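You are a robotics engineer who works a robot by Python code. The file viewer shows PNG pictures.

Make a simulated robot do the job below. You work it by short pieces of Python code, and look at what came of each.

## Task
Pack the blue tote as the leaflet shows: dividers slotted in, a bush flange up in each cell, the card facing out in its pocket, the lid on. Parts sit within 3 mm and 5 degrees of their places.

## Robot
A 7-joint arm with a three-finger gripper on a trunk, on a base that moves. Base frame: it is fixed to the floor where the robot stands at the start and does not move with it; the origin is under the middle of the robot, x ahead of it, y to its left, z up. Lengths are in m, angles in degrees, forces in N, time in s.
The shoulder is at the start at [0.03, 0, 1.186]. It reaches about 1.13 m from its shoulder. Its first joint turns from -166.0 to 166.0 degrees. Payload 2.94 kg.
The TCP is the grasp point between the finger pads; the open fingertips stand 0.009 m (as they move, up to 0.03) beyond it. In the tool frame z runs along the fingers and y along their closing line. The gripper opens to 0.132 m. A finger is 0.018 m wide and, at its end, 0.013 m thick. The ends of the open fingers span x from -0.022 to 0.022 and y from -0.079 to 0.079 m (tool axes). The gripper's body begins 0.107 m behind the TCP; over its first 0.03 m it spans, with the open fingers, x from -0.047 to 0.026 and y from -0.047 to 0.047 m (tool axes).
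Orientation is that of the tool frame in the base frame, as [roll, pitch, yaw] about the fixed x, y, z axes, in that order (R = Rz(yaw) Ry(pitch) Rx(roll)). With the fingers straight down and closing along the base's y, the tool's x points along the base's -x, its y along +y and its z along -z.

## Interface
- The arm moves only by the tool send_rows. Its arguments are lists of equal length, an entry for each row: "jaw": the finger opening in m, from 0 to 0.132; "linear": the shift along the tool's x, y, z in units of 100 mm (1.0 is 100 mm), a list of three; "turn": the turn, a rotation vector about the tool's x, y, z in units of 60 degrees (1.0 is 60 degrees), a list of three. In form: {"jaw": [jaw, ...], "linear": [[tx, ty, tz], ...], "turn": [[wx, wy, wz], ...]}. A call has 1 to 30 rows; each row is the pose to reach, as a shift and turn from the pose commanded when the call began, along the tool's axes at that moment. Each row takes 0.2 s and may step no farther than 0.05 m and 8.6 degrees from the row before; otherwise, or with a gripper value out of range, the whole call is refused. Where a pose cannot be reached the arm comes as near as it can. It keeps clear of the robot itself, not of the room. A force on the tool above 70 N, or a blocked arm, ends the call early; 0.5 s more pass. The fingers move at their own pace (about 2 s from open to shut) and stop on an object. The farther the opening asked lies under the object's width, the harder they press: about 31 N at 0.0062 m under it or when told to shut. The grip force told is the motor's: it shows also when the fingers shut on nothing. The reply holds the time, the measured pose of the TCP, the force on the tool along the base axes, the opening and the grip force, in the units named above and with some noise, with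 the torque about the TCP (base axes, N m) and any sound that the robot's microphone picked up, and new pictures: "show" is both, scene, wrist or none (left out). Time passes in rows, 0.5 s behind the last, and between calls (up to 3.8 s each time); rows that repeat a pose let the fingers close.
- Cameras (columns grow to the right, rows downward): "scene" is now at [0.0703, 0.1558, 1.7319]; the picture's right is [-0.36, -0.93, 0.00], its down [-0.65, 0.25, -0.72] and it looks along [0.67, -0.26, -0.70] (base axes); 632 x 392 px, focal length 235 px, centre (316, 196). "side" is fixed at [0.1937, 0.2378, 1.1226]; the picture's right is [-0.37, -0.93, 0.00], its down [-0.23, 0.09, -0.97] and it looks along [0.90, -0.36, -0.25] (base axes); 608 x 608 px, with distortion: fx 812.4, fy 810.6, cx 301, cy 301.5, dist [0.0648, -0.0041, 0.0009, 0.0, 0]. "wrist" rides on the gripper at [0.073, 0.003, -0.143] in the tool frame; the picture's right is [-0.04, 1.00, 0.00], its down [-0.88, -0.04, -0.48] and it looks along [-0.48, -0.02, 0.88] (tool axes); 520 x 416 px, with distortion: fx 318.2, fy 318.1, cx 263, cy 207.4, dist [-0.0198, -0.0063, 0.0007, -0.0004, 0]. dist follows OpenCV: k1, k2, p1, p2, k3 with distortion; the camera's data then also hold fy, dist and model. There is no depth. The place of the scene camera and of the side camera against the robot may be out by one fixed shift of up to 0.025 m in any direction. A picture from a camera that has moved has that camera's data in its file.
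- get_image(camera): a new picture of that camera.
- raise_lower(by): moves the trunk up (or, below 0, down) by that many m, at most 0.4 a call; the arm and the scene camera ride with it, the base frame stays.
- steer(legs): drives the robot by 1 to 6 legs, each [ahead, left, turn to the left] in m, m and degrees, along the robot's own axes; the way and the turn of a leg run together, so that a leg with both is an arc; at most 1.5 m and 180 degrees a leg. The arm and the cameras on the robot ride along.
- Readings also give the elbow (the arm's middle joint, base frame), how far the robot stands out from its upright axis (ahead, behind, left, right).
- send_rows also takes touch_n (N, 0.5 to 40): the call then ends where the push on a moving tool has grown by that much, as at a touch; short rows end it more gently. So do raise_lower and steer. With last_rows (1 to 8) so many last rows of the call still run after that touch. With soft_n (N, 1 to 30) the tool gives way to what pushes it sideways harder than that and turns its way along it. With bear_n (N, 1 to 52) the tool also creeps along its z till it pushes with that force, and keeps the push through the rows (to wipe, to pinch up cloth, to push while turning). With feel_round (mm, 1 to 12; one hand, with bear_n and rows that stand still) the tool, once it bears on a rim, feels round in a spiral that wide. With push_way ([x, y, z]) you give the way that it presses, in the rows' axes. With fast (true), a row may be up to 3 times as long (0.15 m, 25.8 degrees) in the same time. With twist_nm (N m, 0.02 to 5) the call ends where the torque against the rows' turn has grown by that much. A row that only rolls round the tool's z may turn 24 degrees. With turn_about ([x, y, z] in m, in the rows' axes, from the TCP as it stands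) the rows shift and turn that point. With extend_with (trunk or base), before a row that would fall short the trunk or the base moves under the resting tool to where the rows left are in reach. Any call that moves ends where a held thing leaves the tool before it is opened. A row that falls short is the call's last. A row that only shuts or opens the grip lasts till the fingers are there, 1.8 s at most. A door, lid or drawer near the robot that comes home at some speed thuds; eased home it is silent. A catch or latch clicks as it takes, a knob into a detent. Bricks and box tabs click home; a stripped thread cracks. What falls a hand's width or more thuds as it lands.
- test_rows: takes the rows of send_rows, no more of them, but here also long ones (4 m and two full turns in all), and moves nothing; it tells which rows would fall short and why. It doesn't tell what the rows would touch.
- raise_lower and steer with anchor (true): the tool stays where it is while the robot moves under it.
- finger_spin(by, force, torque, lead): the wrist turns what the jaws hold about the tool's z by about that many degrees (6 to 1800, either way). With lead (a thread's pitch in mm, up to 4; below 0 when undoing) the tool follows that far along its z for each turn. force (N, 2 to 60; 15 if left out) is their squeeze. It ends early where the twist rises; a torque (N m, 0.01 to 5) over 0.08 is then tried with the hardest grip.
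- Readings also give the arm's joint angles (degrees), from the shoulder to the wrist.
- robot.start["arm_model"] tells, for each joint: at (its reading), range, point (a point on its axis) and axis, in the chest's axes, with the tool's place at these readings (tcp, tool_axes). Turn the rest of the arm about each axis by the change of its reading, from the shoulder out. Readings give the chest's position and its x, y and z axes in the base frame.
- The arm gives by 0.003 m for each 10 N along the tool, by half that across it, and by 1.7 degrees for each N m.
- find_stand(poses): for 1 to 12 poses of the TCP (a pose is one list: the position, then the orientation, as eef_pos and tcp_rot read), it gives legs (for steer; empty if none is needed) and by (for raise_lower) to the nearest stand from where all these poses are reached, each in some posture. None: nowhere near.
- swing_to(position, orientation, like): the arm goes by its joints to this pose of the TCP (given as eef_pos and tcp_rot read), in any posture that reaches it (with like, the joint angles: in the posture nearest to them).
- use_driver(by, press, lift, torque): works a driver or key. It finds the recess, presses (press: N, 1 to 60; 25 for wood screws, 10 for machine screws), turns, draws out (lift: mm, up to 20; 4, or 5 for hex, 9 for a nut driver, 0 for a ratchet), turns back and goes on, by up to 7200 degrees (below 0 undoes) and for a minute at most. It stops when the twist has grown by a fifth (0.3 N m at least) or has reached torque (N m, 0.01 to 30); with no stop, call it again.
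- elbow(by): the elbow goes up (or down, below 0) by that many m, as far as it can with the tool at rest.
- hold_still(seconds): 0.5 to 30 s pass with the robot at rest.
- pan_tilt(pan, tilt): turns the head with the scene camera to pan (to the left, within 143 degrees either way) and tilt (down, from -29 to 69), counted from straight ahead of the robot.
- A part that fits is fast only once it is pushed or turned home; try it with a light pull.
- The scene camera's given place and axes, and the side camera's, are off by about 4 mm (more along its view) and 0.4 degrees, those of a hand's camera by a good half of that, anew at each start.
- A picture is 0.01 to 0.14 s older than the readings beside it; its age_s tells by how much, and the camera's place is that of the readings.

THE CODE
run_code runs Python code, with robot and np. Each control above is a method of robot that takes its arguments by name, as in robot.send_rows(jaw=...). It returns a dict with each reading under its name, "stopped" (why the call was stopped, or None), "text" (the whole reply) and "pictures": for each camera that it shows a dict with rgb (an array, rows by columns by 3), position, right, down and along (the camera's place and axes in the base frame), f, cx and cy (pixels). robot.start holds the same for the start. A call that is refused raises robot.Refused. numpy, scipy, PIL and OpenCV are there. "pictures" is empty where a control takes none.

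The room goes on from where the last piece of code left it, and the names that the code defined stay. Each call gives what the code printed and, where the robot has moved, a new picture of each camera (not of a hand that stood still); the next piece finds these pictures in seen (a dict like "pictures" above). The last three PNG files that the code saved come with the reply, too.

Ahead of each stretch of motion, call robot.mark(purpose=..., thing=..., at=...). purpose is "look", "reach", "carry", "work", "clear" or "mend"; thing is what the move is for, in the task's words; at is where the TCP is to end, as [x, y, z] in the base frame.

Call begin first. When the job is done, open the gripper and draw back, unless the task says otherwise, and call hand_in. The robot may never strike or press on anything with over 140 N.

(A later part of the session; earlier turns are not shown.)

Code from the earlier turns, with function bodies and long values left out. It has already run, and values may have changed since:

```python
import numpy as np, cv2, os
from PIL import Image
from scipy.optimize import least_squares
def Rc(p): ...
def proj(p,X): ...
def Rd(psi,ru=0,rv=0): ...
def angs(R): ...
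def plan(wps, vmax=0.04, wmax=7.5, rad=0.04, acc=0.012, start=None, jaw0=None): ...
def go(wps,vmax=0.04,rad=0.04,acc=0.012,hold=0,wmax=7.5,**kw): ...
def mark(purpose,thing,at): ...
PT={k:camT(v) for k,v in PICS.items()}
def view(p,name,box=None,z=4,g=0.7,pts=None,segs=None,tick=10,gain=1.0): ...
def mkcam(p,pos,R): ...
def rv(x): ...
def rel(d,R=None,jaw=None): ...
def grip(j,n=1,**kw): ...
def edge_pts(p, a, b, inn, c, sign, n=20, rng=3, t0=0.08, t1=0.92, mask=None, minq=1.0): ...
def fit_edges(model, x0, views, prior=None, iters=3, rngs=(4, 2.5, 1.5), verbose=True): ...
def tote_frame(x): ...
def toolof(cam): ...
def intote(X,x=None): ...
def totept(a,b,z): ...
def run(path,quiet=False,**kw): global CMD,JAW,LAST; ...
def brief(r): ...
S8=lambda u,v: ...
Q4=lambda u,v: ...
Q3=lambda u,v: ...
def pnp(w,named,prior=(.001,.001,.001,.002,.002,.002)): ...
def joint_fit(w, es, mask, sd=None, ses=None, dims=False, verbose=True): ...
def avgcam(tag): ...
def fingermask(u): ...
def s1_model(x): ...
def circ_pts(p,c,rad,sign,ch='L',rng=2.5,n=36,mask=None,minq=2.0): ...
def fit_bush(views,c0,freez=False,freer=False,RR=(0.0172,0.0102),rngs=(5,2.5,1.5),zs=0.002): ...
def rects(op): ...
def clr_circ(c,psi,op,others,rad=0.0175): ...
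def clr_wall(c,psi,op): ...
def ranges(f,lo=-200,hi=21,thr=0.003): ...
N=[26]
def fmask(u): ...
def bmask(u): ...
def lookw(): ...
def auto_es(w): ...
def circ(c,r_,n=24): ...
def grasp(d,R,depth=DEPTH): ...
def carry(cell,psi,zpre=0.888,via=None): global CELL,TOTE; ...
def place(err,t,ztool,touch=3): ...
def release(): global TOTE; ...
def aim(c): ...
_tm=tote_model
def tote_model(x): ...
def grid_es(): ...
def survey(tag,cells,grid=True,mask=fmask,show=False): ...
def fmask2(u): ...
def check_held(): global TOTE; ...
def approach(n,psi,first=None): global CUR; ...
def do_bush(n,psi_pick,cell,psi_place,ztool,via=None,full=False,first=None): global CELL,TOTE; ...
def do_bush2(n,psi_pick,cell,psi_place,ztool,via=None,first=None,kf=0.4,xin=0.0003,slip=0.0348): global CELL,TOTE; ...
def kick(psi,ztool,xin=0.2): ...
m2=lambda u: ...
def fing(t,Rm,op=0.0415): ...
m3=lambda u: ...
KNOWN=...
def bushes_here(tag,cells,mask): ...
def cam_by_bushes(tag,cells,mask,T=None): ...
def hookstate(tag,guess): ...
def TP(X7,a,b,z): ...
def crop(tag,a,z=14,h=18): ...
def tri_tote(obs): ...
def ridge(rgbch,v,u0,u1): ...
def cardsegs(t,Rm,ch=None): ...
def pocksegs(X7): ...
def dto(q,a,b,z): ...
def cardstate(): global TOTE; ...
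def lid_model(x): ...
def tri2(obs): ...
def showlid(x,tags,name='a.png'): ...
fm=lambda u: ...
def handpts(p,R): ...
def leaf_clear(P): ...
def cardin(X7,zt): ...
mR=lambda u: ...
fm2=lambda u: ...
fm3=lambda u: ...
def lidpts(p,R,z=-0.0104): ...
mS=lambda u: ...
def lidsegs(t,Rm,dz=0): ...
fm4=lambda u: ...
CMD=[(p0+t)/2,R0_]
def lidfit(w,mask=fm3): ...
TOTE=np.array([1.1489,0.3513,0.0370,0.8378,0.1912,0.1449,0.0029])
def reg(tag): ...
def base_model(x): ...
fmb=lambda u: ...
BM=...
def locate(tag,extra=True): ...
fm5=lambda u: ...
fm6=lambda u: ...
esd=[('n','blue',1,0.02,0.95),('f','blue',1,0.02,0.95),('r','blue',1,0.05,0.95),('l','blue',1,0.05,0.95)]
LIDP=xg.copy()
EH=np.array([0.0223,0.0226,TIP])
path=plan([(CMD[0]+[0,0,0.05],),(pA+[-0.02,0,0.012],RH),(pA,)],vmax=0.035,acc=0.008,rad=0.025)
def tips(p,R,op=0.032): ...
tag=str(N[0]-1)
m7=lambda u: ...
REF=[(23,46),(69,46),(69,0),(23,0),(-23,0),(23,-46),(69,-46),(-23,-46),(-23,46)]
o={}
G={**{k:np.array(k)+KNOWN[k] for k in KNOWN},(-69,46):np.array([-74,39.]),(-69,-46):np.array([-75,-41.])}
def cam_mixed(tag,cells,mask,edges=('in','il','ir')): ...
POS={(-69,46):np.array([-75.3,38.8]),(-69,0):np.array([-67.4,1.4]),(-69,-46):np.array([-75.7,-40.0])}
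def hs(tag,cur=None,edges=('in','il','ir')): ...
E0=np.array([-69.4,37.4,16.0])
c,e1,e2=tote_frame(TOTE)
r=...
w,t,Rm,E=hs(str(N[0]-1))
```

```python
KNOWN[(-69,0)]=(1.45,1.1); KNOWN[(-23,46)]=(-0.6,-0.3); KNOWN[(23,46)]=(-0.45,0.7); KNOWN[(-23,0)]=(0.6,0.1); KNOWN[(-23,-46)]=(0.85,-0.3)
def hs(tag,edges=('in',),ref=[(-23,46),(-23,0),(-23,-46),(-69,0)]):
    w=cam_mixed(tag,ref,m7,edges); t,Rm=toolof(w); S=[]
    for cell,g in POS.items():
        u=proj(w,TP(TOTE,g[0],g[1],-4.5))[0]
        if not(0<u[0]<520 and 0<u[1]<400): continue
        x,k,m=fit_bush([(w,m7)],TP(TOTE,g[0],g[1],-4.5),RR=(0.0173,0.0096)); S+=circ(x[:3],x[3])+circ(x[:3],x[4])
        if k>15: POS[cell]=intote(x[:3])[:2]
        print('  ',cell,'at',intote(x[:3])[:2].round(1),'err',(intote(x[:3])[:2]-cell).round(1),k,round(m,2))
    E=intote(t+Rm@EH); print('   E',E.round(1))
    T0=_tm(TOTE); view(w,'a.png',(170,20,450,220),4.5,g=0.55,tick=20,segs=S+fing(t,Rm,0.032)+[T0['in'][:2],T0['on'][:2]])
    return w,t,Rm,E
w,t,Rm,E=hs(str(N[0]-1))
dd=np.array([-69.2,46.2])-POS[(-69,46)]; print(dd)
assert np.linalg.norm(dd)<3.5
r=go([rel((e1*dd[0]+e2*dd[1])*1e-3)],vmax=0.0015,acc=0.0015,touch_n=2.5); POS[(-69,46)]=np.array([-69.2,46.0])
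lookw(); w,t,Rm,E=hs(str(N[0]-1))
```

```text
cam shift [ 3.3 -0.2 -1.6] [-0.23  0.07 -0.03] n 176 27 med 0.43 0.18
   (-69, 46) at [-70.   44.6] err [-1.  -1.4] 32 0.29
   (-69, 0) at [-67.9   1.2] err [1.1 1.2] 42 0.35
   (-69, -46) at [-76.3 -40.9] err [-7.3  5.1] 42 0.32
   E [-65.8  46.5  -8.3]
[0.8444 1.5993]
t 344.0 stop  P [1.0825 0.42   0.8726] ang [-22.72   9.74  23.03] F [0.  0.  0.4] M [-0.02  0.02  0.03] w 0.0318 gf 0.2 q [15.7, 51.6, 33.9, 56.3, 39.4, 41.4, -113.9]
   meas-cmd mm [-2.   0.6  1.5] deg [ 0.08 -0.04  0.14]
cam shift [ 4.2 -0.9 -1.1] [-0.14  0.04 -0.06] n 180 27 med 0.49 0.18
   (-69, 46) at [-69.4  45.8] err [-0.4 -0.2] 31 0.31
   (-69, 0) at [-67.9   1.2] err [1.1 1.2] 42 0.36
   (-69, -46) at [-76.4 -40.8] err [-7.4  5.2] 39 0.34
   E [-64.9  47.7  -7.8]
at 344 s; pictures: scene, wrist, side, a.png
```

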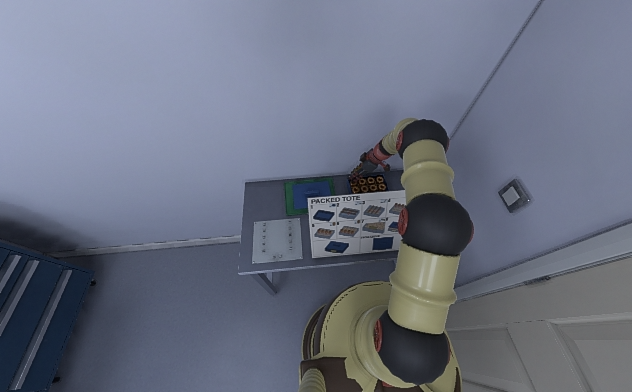

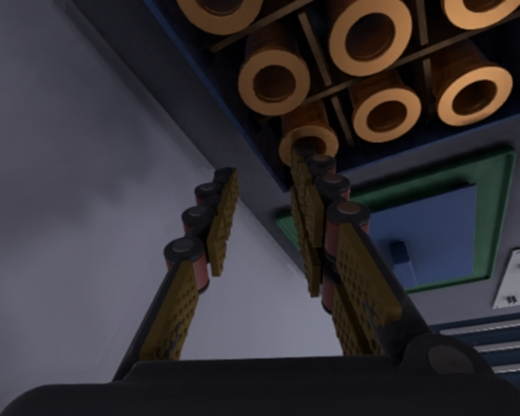

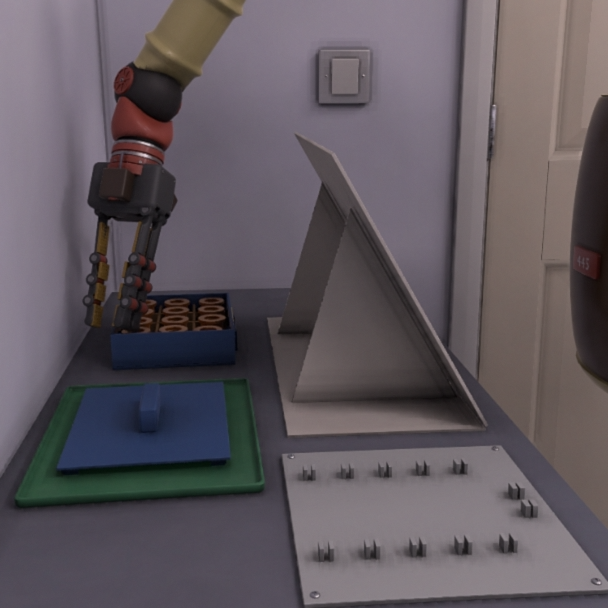

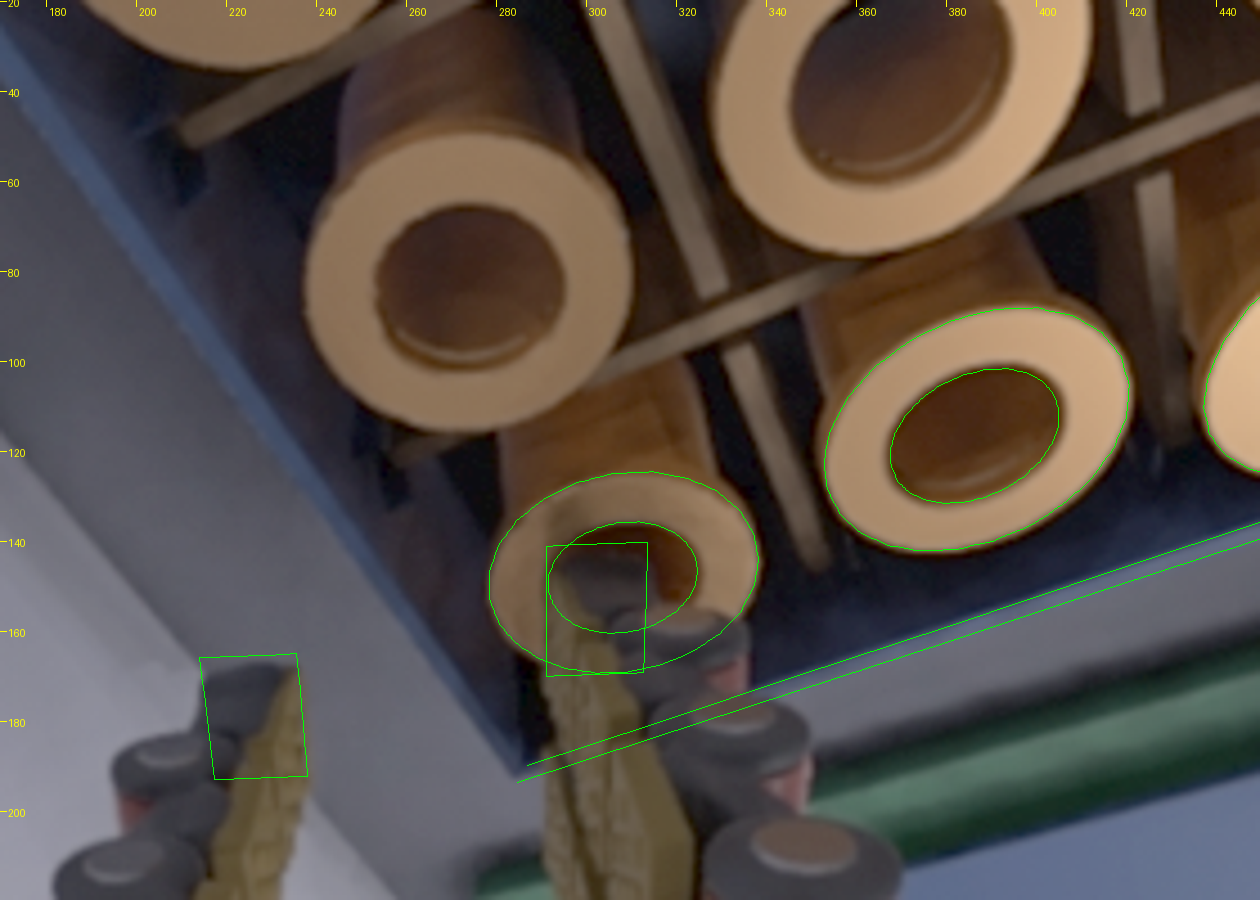

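```python
E0=np.array([-65.2,47.7,-8.0])
wps=[rel(dto(E0,-66.0,46.4,-6.5)),rel(dto(E0,-66.2,46,7)),rel(dto(E0,-73.6,-41.6,7)),rel(dto(E0,-73.6,-41.6,0))]
mark('mend','bush',wps[-1][0]-[0,0,0.008])
path=plan(wps,vmax=0.016,acc=0.003,rad=0.005); print(len(path),min(leaf_clear(handpts(p,R)) for p,R,j in path))
print([intote(p-CMD[0]+TP(TOTE,*E0)).round(0).tolist() for p,R,j in path])
r=run(path)
lookw(); w,t,Rm,E=hs(str(N[0]-1))
```

```text
12 0.06202457692646291
[[-66.0, 46.0, -6.0], [-66.0, 46.0, -0.0], [-66.0, 44.0, 6.0], [-67.0, 35.0, 7.0], [-68.0, 21.0, 7.0], [-70.0, 7.0, 7.0], [-71.0, -8.0, 7.0], [-72.0, -21.0, 7.0], [-73.0, -32.0, 7.0], [-73.0, -40.0, 7.0], [-74.0, -42.0, 3.0], [-74.0, -42.0, 0.0]]
t 346.7 stop  P [1.0777 0.3307 0.881 ] ang [-22.74   9.83  22.99] F [-0.1  0.2 -0.6] M [-0.02 -0.01 -0.02] w 0.0318 gf 0.1 q [17.6, 38.4, 44.3, 68.3, 46.5, 35.5, -124.9]
   meas-cmd mm [-1.7  0.8  1.9] deg [ 0.17 -0.07  0.1 ]
cam shift [ 3.9 -1.5 -1.3] [-0.27  0.02  0.06] n 258 13 med 0.39 0.18
   (-69, 46) at [-69.7  45.7] err [-0.7 -0.3] 56 0.21
   (-69, 0) at [-67.4   1. ] err [1.6 1. ] 44 0.45
   (-69, -46) at [-75.7 -40.8] err [-6.7  5.2] 31 0.48
   E [-73.4 -41.9  -0.1]
at 347 s; pictures: scene, wrist, side, a.png
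```

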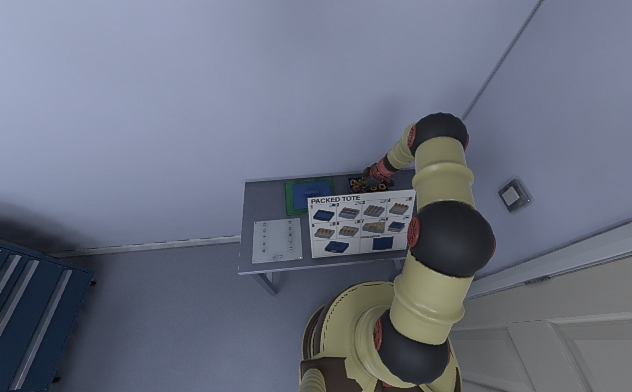

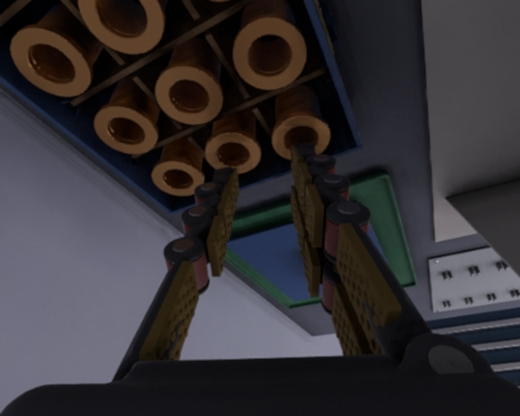

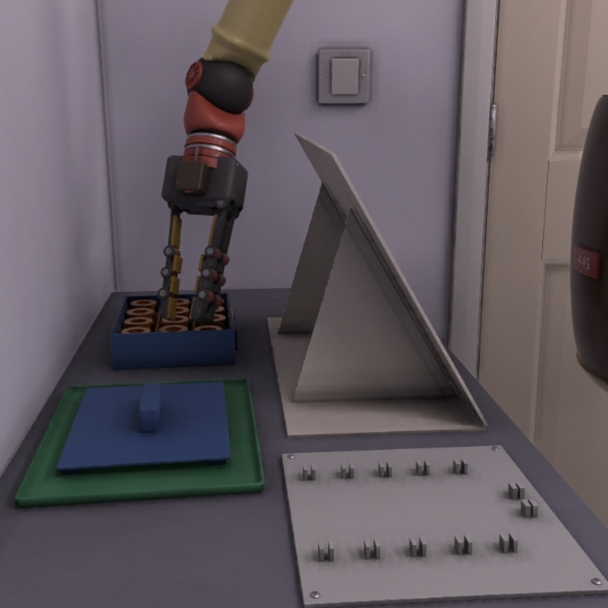

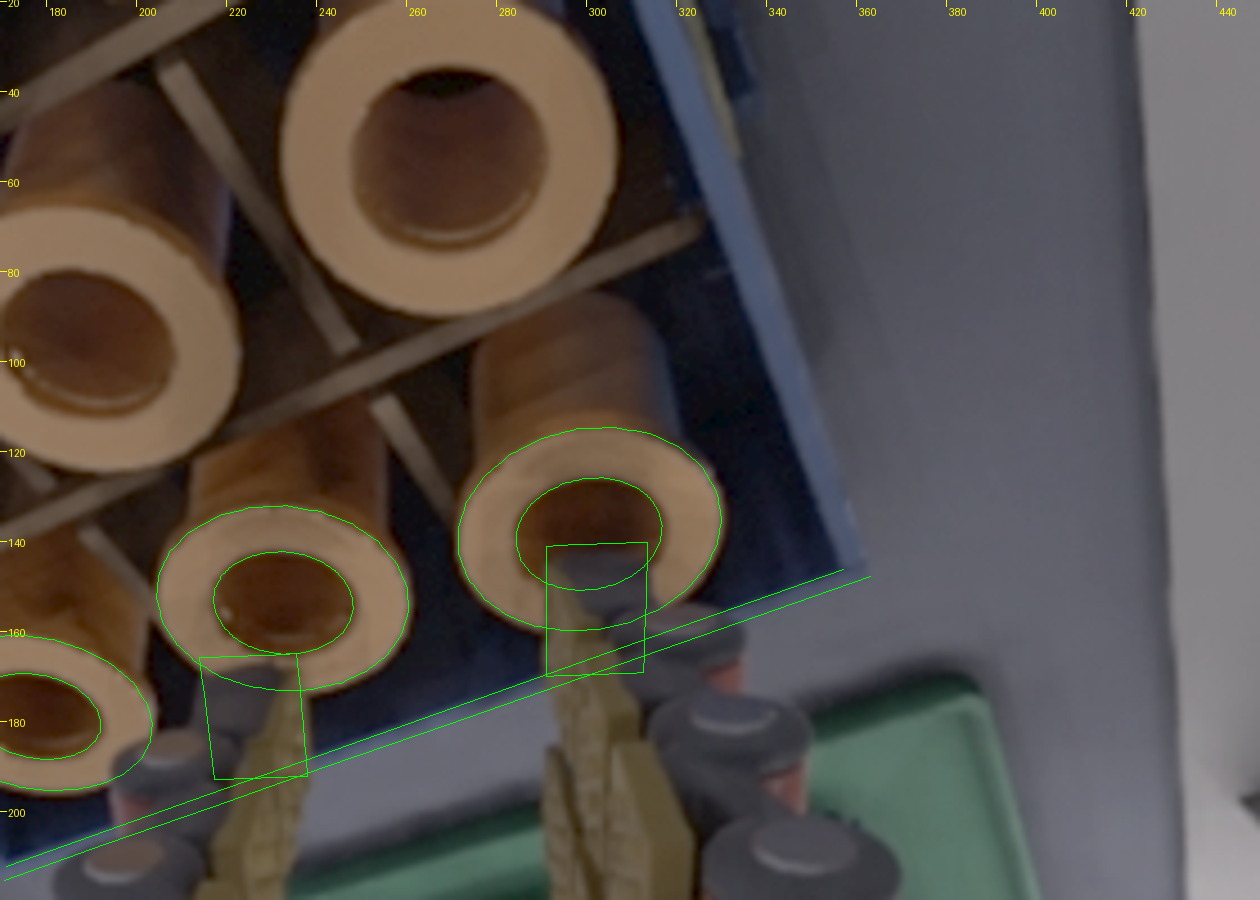

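```python
r=go([rel([0,0,-0.0077]),rel(np.array([0,0,-0.0077])+(e1*9.2-e2*7.2)*1e-3)],vmax=0.0022,acc=0.002,rad=0.0005,touch_n=2.5); POS[(-69,-46)]=np.array([-70.5,-45.0])
lookw(); w,t,Rm,E=hs(str(N[0]-1))
```

```text
t 348.9 stop  P [1.0878 0.3233 0.8737] ang [-22.72   9.74  23.03] F [0.6 0.7 0.1] M [ 0.01  0.   -0.03] w 0.0318 gf 0.0 q [18.7, 38.7, 45.0, 68.0, 46.8, 35.4, -126.5]
   meas-cmd mm [-1.   0.2  2.3] deg [ 0.08 -0.04  0.14]
cam shift [ 3.4 -2.  -1.3] [-0.05  0.02 -0.05] n 233 10 med 0.31 0.24
   (-69, 46) at [-69.6  45.9] err [-0.6 -0.1] 38 0.25
   (-69, 0) at [-67.6   0.9] err [1.4 0.9] 25 0.31
   (-69, -46) at [-70.4 -45.9] err [-1.4  0.1] 24 0.4
   E [-63.5 -49.9  -7.9]
at 349 s; pictures: scene, wrist, side, a.png
```

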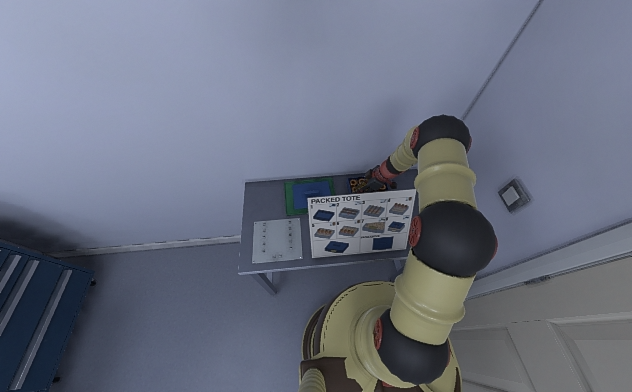

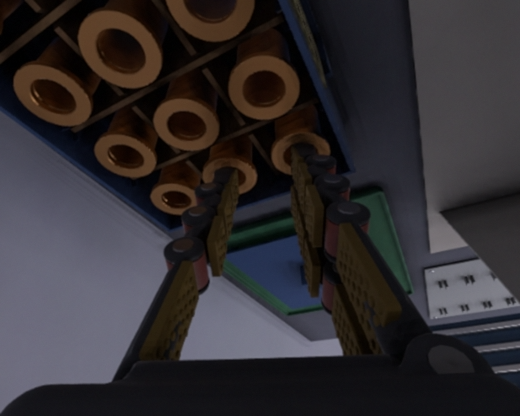

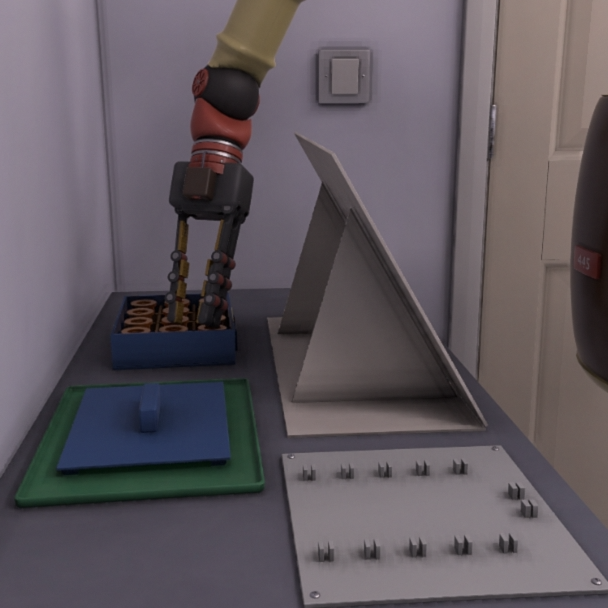

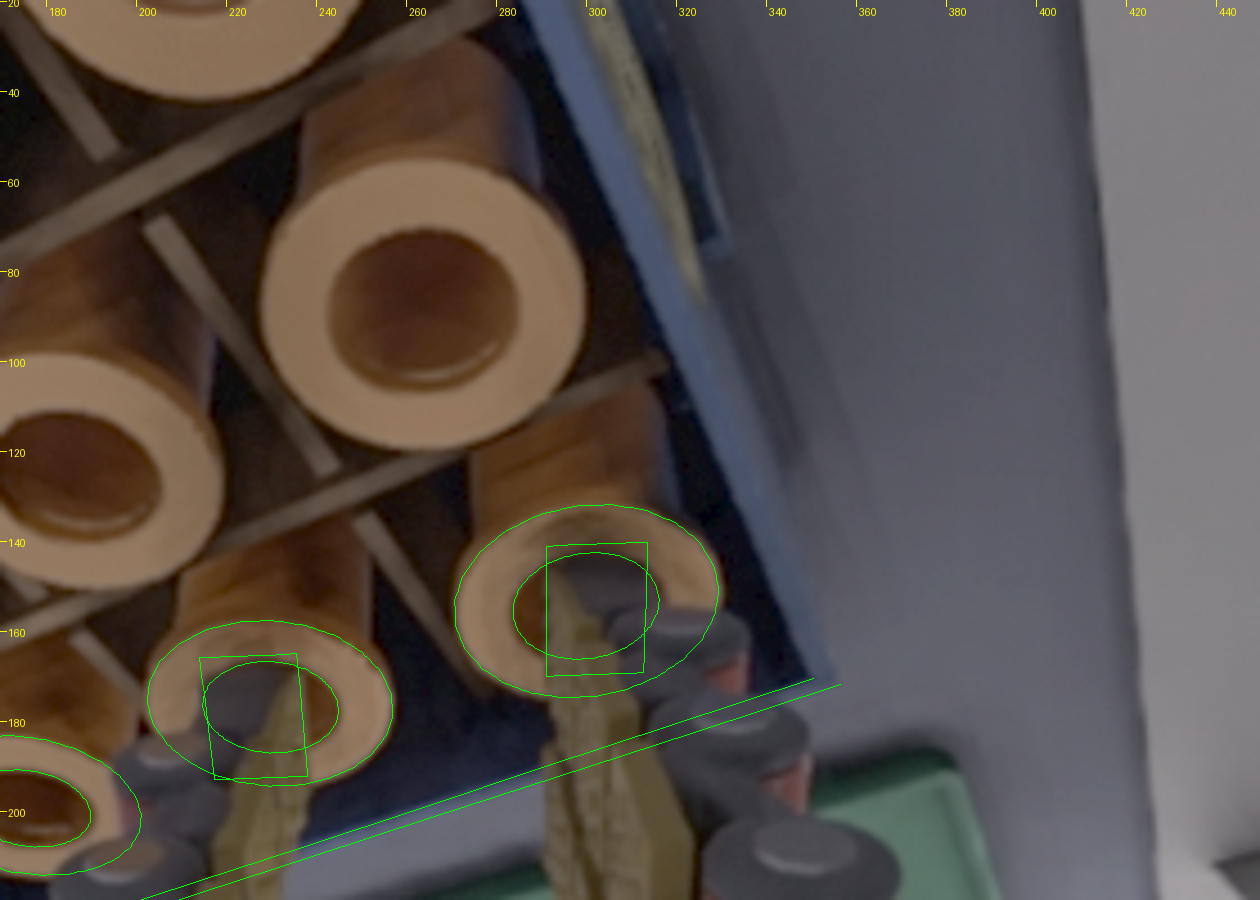

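```python
r=go([rel((e1*1.2-e2*0.4)*1e-3)],vmax=0.0012,acc=0.0012,touch_n=2.5,quiet=True); POS[(-69,-46)]=np.array([-69.3,-46.2])
RLp=Rd(np.degrees(LIDP[2])-90)
p1=CMD[0]+(-e1*1.8+e2*1.0)*1e-3+[0,0,0.0015]; p2=p1+[0,0,0.012]; p3=np.array([1.085,0.345,0.915])
mark('clear','bush',p3)
path=plan([(p1,),(p2,),(p3,RLp,0.034)],vmax=0.02,acc=0.004,rad=0.005); print([tips(p,R)[:,2].min().round(3) for p,R,j in path])
r=run(path)
lookw(); tag=str(N[0]-1); w=avgcam(tag); X7,w=joint_fit(w,auto_es(w),fmask,verbose=True); o={}
G={**{k:np.array(k)+KNOWN[k] for k in KNOWN},**POS}
for cell,g in G.items():
    if cell[0]>50: continue
    x,k,m=fit_bush([(w,m7)],TP(X7,g[0],g[1],-4.5),RR=(0.0173,0.0096)); o[cell]=x; print(cell,(intote(x[:3],X7)[:2]-cell).round(1),k,round(m,2))
view(w,'a.png',None,2.5,g=0.55,tick=20,segs=sum([circ(x[:3],x[3])+circ(x[:3],x[4]) for x in o.values()],[])+[v[:2] for v in _tm(X7).values()])
a=view(PT['s88'],None,(105,285,245,375),8,g=0.6,tick=10); b=view(PT['s'+tag],None,(105,285,245,375),8,g=0.6,tick=10)
im=Image.new('RGB',(a.width,a.height*2)); im.paste(a,(0,0)); im.paste(b,(0,a.height)); im.save('b.png')
```

```text
[np.float64(0.832), np.float64(0.84), np.float64(0.846), np.float64(0.85), np.float64(0.857), np.float64(0.864), np.float64(0.87), np.float64(0.875), np.float64(0.878), np.float64(0.88)]
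t 352.4 stop  P [1.0825 0.3455 0.9162] ang [ 2.2   0.21 -0.29] F [ 0.7 -0.4  0.2] M [-0.    0.01  0.02] w 0.0335 gf 0.0 q [7.5, 38.3, 35.8, 70.6, -0.2, 34.8, -99.5]
   meas-cmd mm [-2.5  0.5  1.2] deg [ 0.21 -0.29 -0.03]
[(0, 'or', 20, 0.0, 0.09), (0, 'ir', 20, -0.0, 0.13), (0, 'ol', 20, 0.1, 0.09), (0, 'il', 20, -0.1, 0.09), (0, 'ol', 7, 0.01, 0.04), (0, 'il', 8, 0.0, 0.09)]
tote [1.1489 0.352  0.0375 0.8378 0.1912 0.1449 0.0029] 2.15 cam shift [ 0.  -0.   0.9] [-0.    0.01 -0.  ]
(23, 46) [-3.   0.4] 61 0.11
(-23, 46) [-3.1 -0.5] 72 0.1
(-69, 46) [-3.2 -0.4] 50 0.33
(23, 0) [-2.3  0. ] 38 0.2
(-23, 0) [-1.8 -0.2] 72 0.1
(-69, 0) [-0.9  0.9] 70 0.09
(23, -46) [-2.1 -0.4] 38 0.39
(-23, -46) [-1.5 -0.5] 72 0.1
(-69, -46) [-3.4 -0.3] 18 0.3
at 352 s; pictures: scene, wrist, side, a.png, b.png
```

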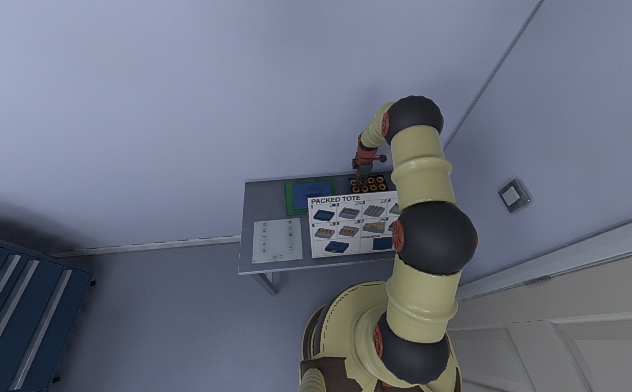

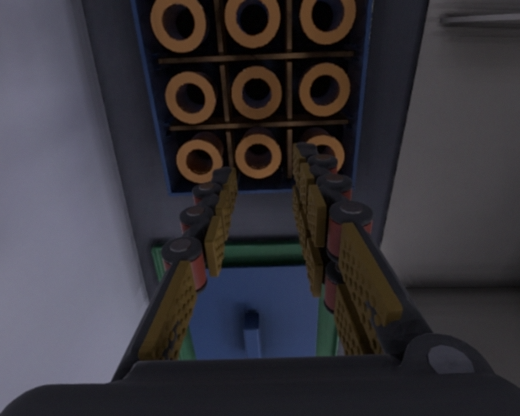

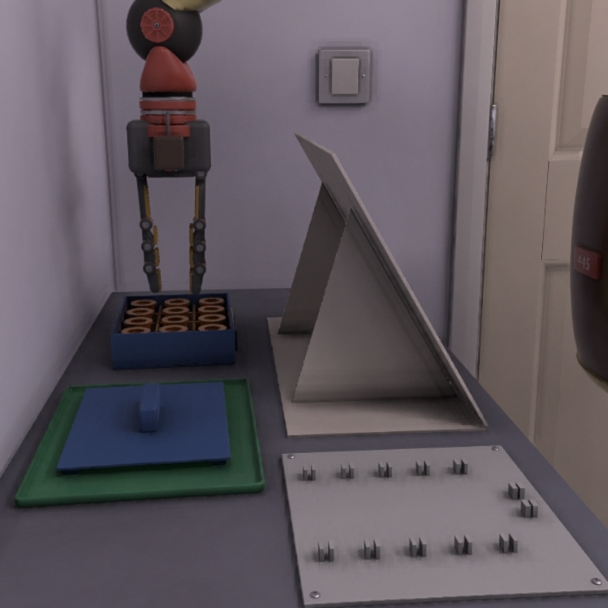

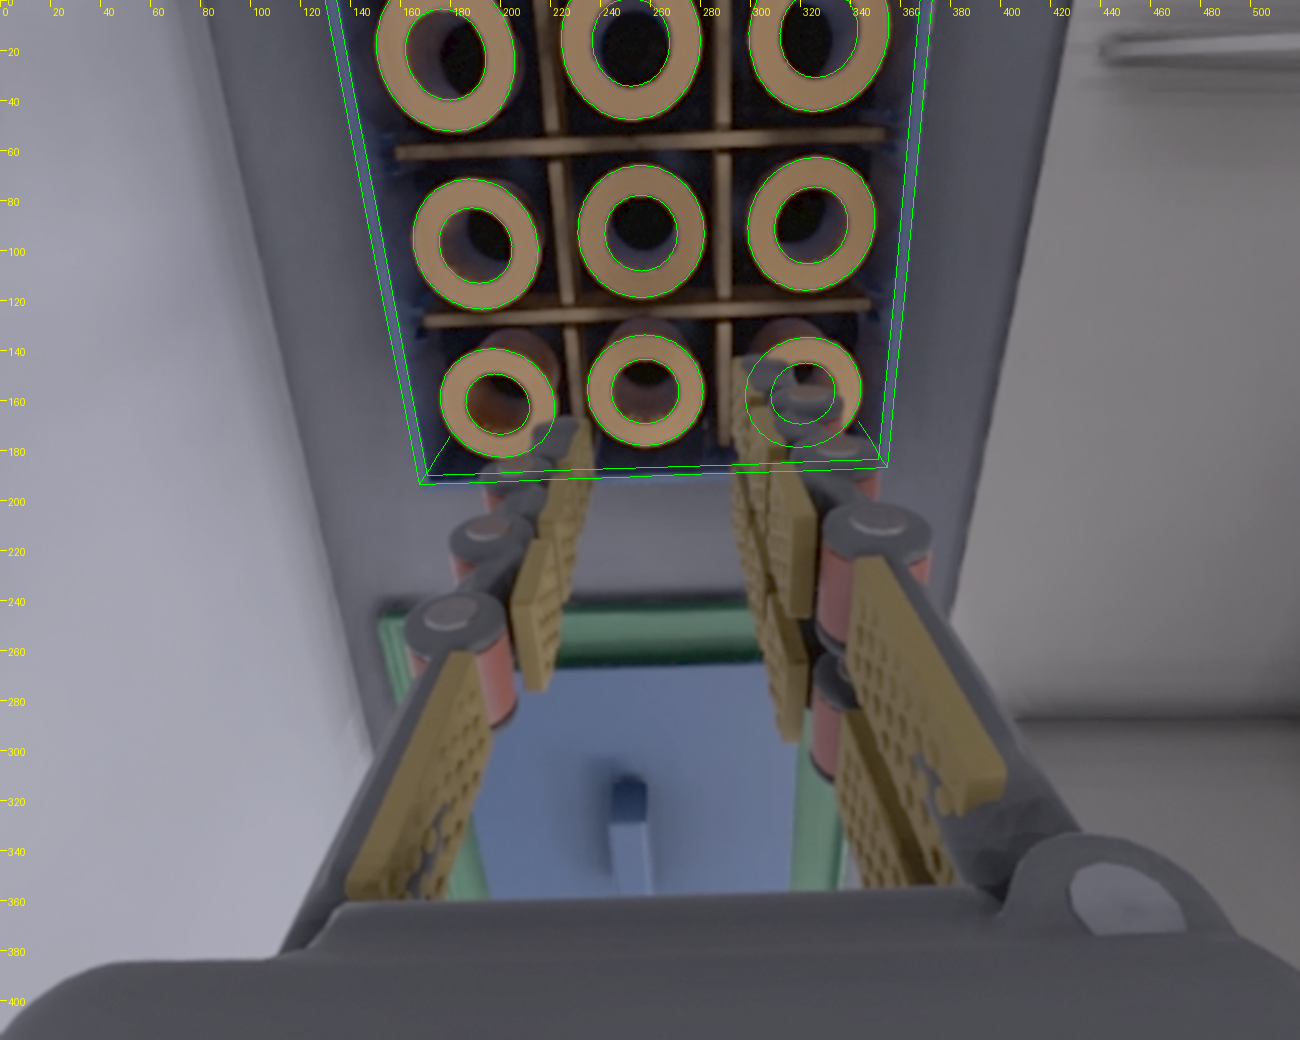

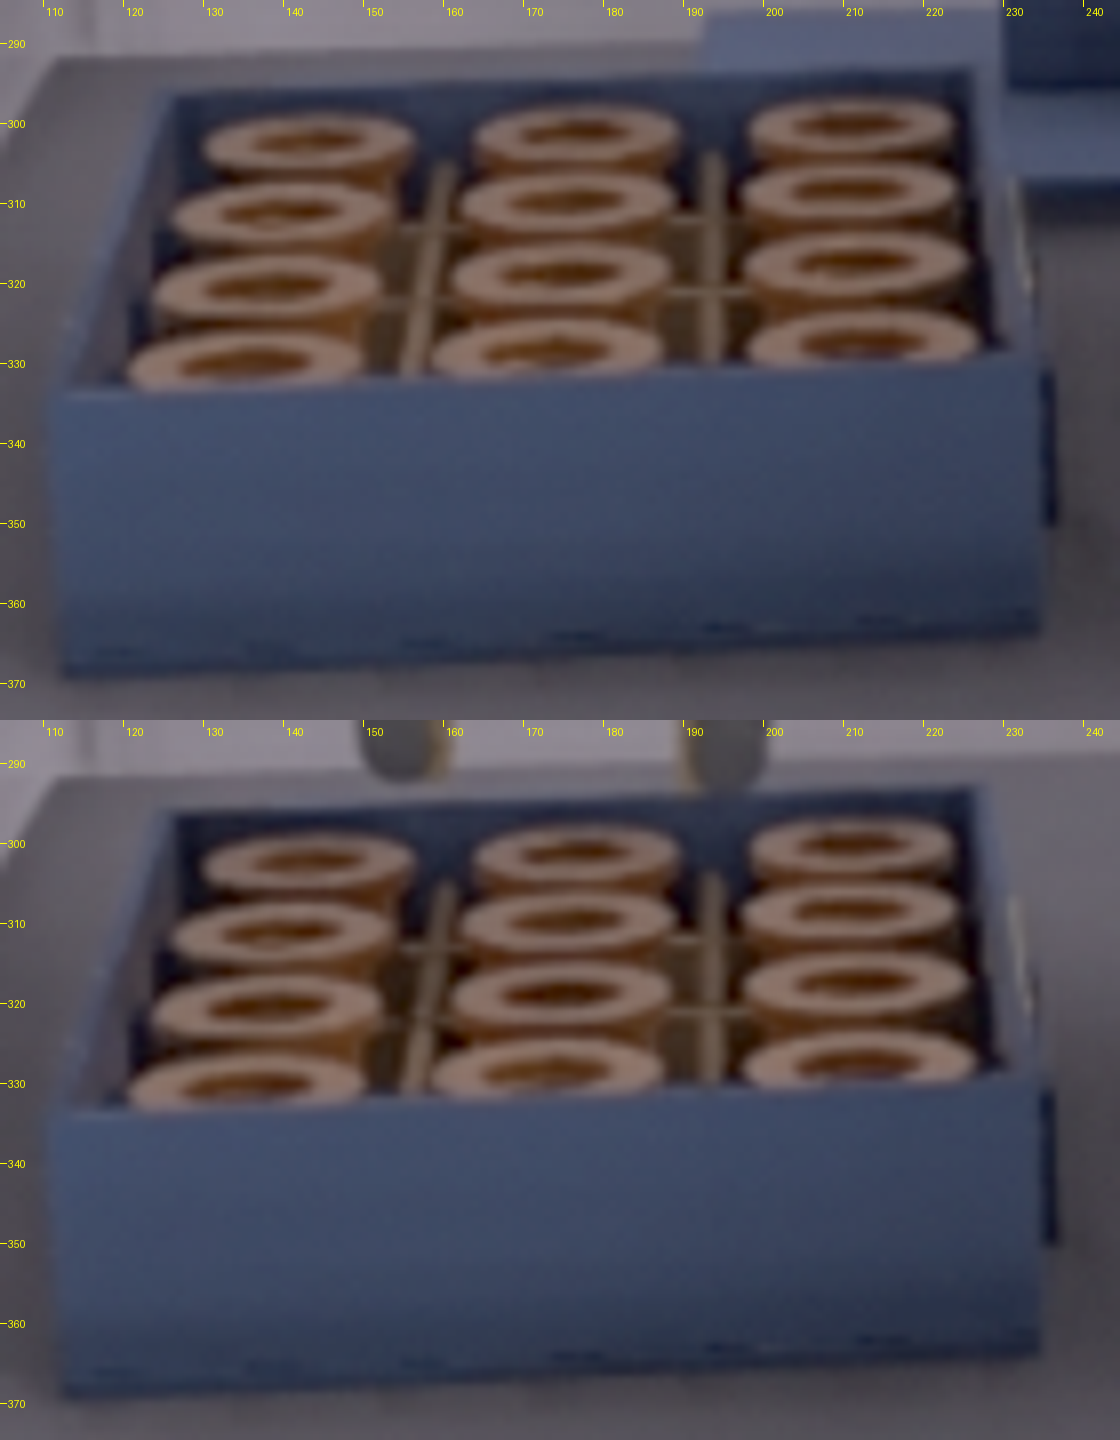

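```python
TOTE0=TOTE.copy(); TOTE=TOTE0.copy(); TOTE[0]-=0.0024
w=avgcam(tag); X7,w=joint_fit(w,auto_es(w)+grid_es(),m7,verbose=False); TOTE=TOTE0.copy(); errs=[]
for cell,g in G.items():
    if cell[0]>50: continue
    x,k,m=fit_bush([(w,m7)],TP(X7,g[0],g[1],-4.5),RR=(0.0173,0.0096)); e=intote(x[:3],X7)[:2]-cell; errs.append(np.linalg.norm(e)); print(cell,e.round(1),k,round(m,2))
assert max(errs)<2.2
preL=np.array([LIDP[0]+0.0015,LIDP[1]-0.0005,0.8755]); mark('reach','lid',[LIDP[0],LIDP[1],0.848])
r=go([(np.array([preL[0]+0.01,preL[1],0.895]),RLp,0.034),(preL,)],vmax=0.035,acc=0.008,rad=0.03)
w,sd=lookw(); t,Rm=toolof(w); print(t,angs(Rm))
xg=fit_edges(lid_model,LIDP,[(w,esd,fm2)],prior=[.01,.01,.05,.002,1e-5,1e-5,1e-5,1e-5,1e-5],rngs=(5,2.5,1.5)); print(xg.round(4),np.degrees(xg[2]))
view(w,'a.png',None,2.2,g=0.55,tick=20,segs=[v[:2] for v in lid_model(xg).values()])
```

```text
tote [1.1464 0.3517 0.0351 0.8378 0.1912 0.1449 0.0029] 2.01 cam shift [ 0.  -0.   0.7] [-0.02  0.05  0.  ]
(23, 46) [-0.8  0.6] 61 0.11
(-23, 46) [-0.9 -0.4] 72 0.1
(-69, 46) [-0.9 -0.5] 51 0.3
(23, 0) [0.  0.3] 39 0.2
(-23, 0) [ 0.6 -0. ] 72 0.1
(-69, 0) [1.4 0.9] 70 0.1
(23, -46) [ 0.3 -0.2] 37 0.39
(-23, -46) [ 0.9 -0.4] 72 0.1
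(-69, -46) [-1.  -0.3] 18 0.3
t 355.7 stop  P [0.8605 0.3585 0.8759] ang [ 2.2   0.21 -0.29] F [-0.2 -0.4 -0.2] M [-0.02  0.01  0.01] w 0.0335 gf 0.0 q [-11.9, 45.4, 34.3, 64.9, -0.4, 34.9, -79.9]
   meas-cmd mm [-1.9  1.1  0.4] deg [ 0.21 -0.29 -0.03]
[0.8609 0.3581 0.8761] [ 2.1995  0.1507 -0.3065]
[(0, 'n', 12, 0.06, 0.11), (0, 'f', 15, -0.01, 0.09), (0, 'r', 7, -0.01, 0.09), (0, 'l', 5, -0.1, 0.07)]
[0.8612 0.358  1.6113 0.8078 0.1912 0.1449 0.0688 0.0155 0.023 ] 92.3235257392218
at 356 s; pictures: scene, wrist, side, a.png
```

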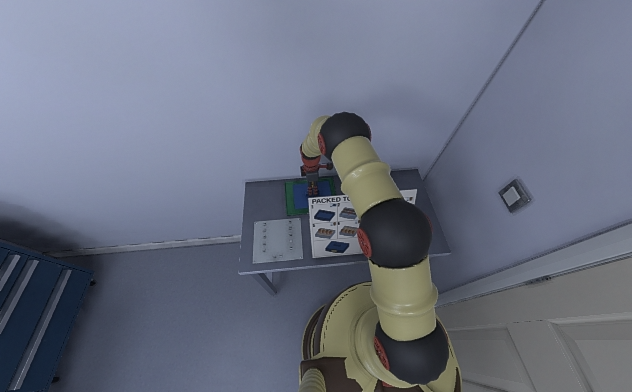

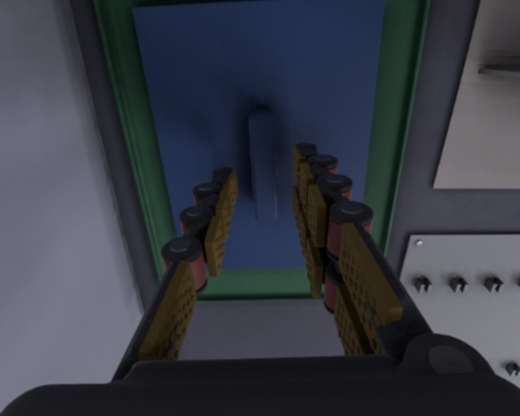

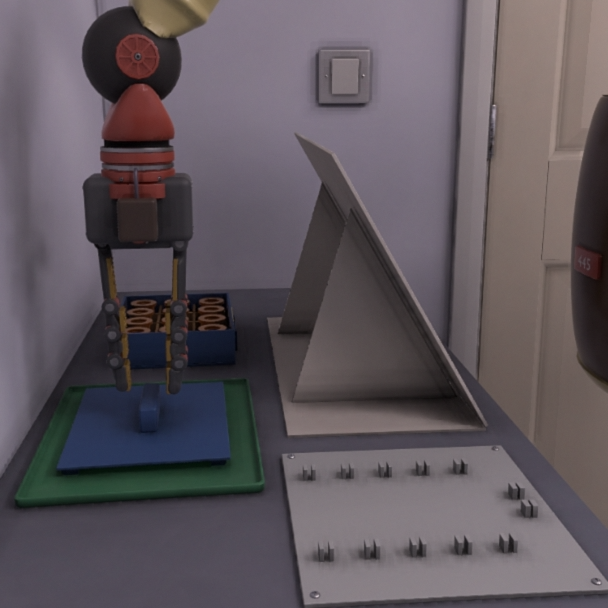

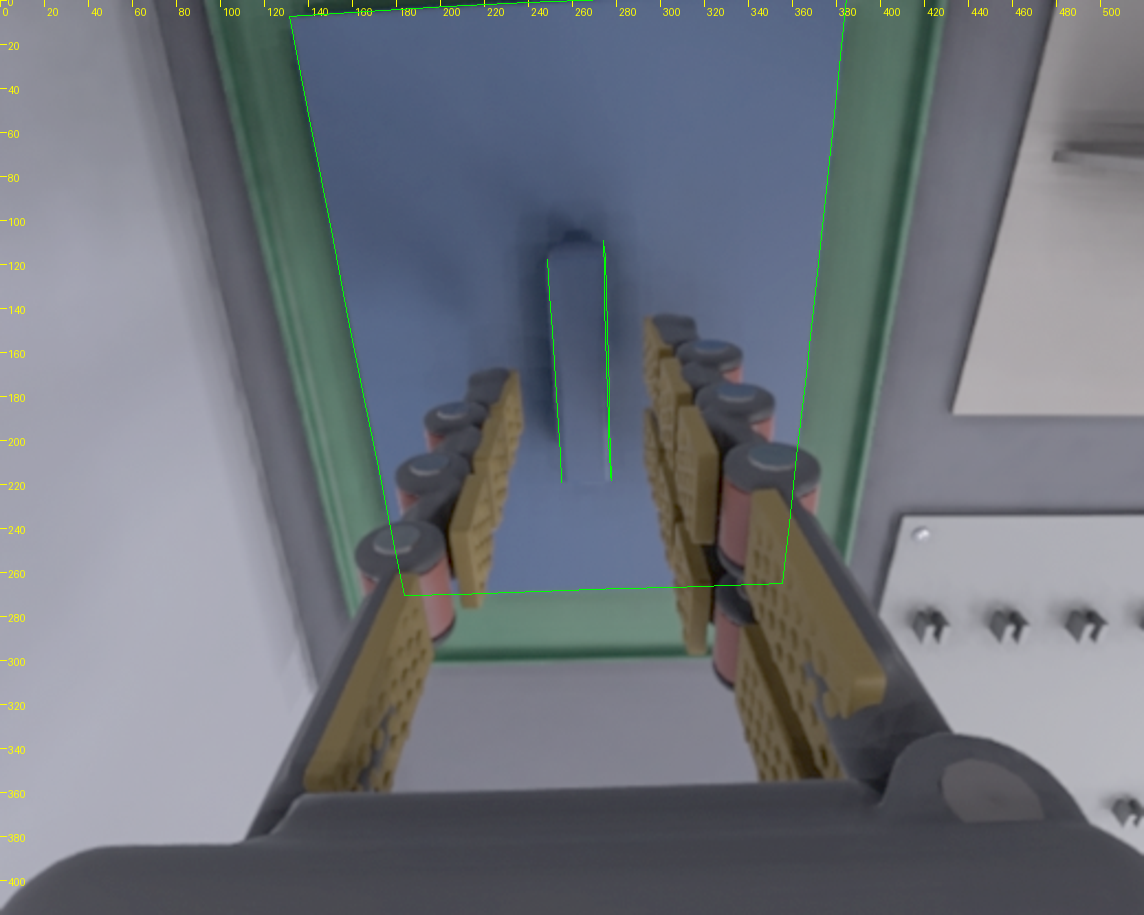

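```python
d=np.array([xg[0],xg[1],xg[3]+0.0405])-t; print(d*1e3); assert np.linalg.norm(d[:2])<0.004
r=go([rel([d[0],d[1],-0.008],None,0.030),rel(d,None,0.026)],vmax=0.006,acc=0.004,rad=0.003,touch_n=4,quiet=True); assert not r['stopped']
r=grip(0.0112,2)
w,sd=lookw(); t,Rm=toolof(w); xg=lidfit(w,fm5); LH=(Rm.T@(xg[[0,1,3]]-t),Rm.T@rv([0,0,xg[2]]))
Rn=rv([0,0,np.pi/2+TOTE[2]-xg[2]])@CMD[1]
hov=TP(TOTE,0,0,37)-Rn@LH[0]-np.array([0.0003,0.0008,0.0003]); print(hov)
mark('carry','lid',hov-[0,0,0.034])
path=plan([(np.array([CMD[0][0],CMD[0][1],hov[2]]),),(hov,Rn)],vmax=0.018,acc=0.003,rad=0.035); print(len(path),[ (round(lidpts(p,R)[:,0].max(),3),round(lidpts(p,R)[:,2].min(),3)) for p,R,j in path[:14]])
r=run(path)
w,sd=lookw(); t,Rm=toolof(w)
if r['grip_width']>0.014:
    xg=lidfit(w,fm5); w,t,Rm,q,yaw=locate(str(N[0]-1),False)
view(w,'a.png',None,2.2,g=0.55,tick=20,segs=lidsegs(t,Rm)+[v[:2] for v in base_model(BM).values()])
view(sd,'b.png',(100,250,260,375),8,g=0.6,tick=10,segs=lidsegs(t,Rm)+[v[:2] for v in _tm(TOTE).values()])
```

```text
[  0.2646  -0.1335 -27.773 ]
t 358.9 stop  P [0.8615 0.3595 0.8496] ang [ 2.2  0.1 -0.1] F [-0.2  0.7  0.2] M [0.   0.02 0.  ] w 0.0159 gf 18.5 q [-11.9, 48.4, 34.4, 63.0, -0.2, 33.7, -80.1]
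    ['mean force: [-0.29, -0.01, 0.31]']
   meas-cmd mm [-1.1  2.2  1.9] deg [ 0.1  -0.1  -0.03]
[(0, 'n', 13, -0.01, 0.06), (0, 'f', 16, -0.01, 0.1), (0, 'l', 5, -0.04, 0.05)]
[0.8619 0.3594 1.6099 0.8081 0.1912 0.1449 0.0688 0.0155 0.023 ] 92.24 in hand [-0.   0.  40.8]
[1.1486 0.3505 0.9153]
25 [(np.float64(0.961), np.float64(0.799)), (np.float64(0.961), np.float64(0.805)), (np.float64(0.961), np.float64(0.814)), (np.float64(0.961), np.float64(0.826)), (np.float64(0.962), np.float64(0.84)), (np.float64(0.967), np.float64(0.852)), (np.float64(0.977), np.float64(0.86)), (np.float64(0.991), np.float64(0.864)), (np.float64(1.008), np.float64(0.864)), (np.float64(1.026), np.float64(0.864)), (np.float64(1.044), np.float64(0.864)), (np.float64(1.061), np.float64(0.864)), (np.float64(1.079), np.float64(0.864)), (np.float64(1.097), np.float64(0.864))]
t 364.8 stop  P [1.1472 0.3503 0.9177] ang [ 2.2  0.1 -0.1] F [-0.3  1.4 -1.6] M [-0.   -0.02  0.03] w 0.0159 gf 18.8 q [13.0, 40.6, 34.0, 68.2, 0.0, 36.7, -105.1]
   meas-cmd mm [-1.4 -0.2  2.4] deg [ 0.1  -0.1   0.09]
[(0, 'n', 13, -0.1, 0.22), (0, 'f', 16, -0.09, 0.08), (0, 'r', 2, 0.46, 0.05), (0, 'l', 5, 0.41, 0.0)]
[1.146  0.3512 1.6096 0.8717 0.1912 0.1449 0.0688 0.0155 0.023 ] 92.22 in hand [-0.4 -0.1 46.1]
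[(0, 'be', 17, 0.01, 0.08)]
shift [-0.  -0.3  0. ] [-0.  0.  0.]
lid top centre in tote [-2.6 -0.5 39.2] yaw 0.17 tilt [0.03 0.02]
at 365 s; pictures: scene, wrist, side, a.png, b.png
```

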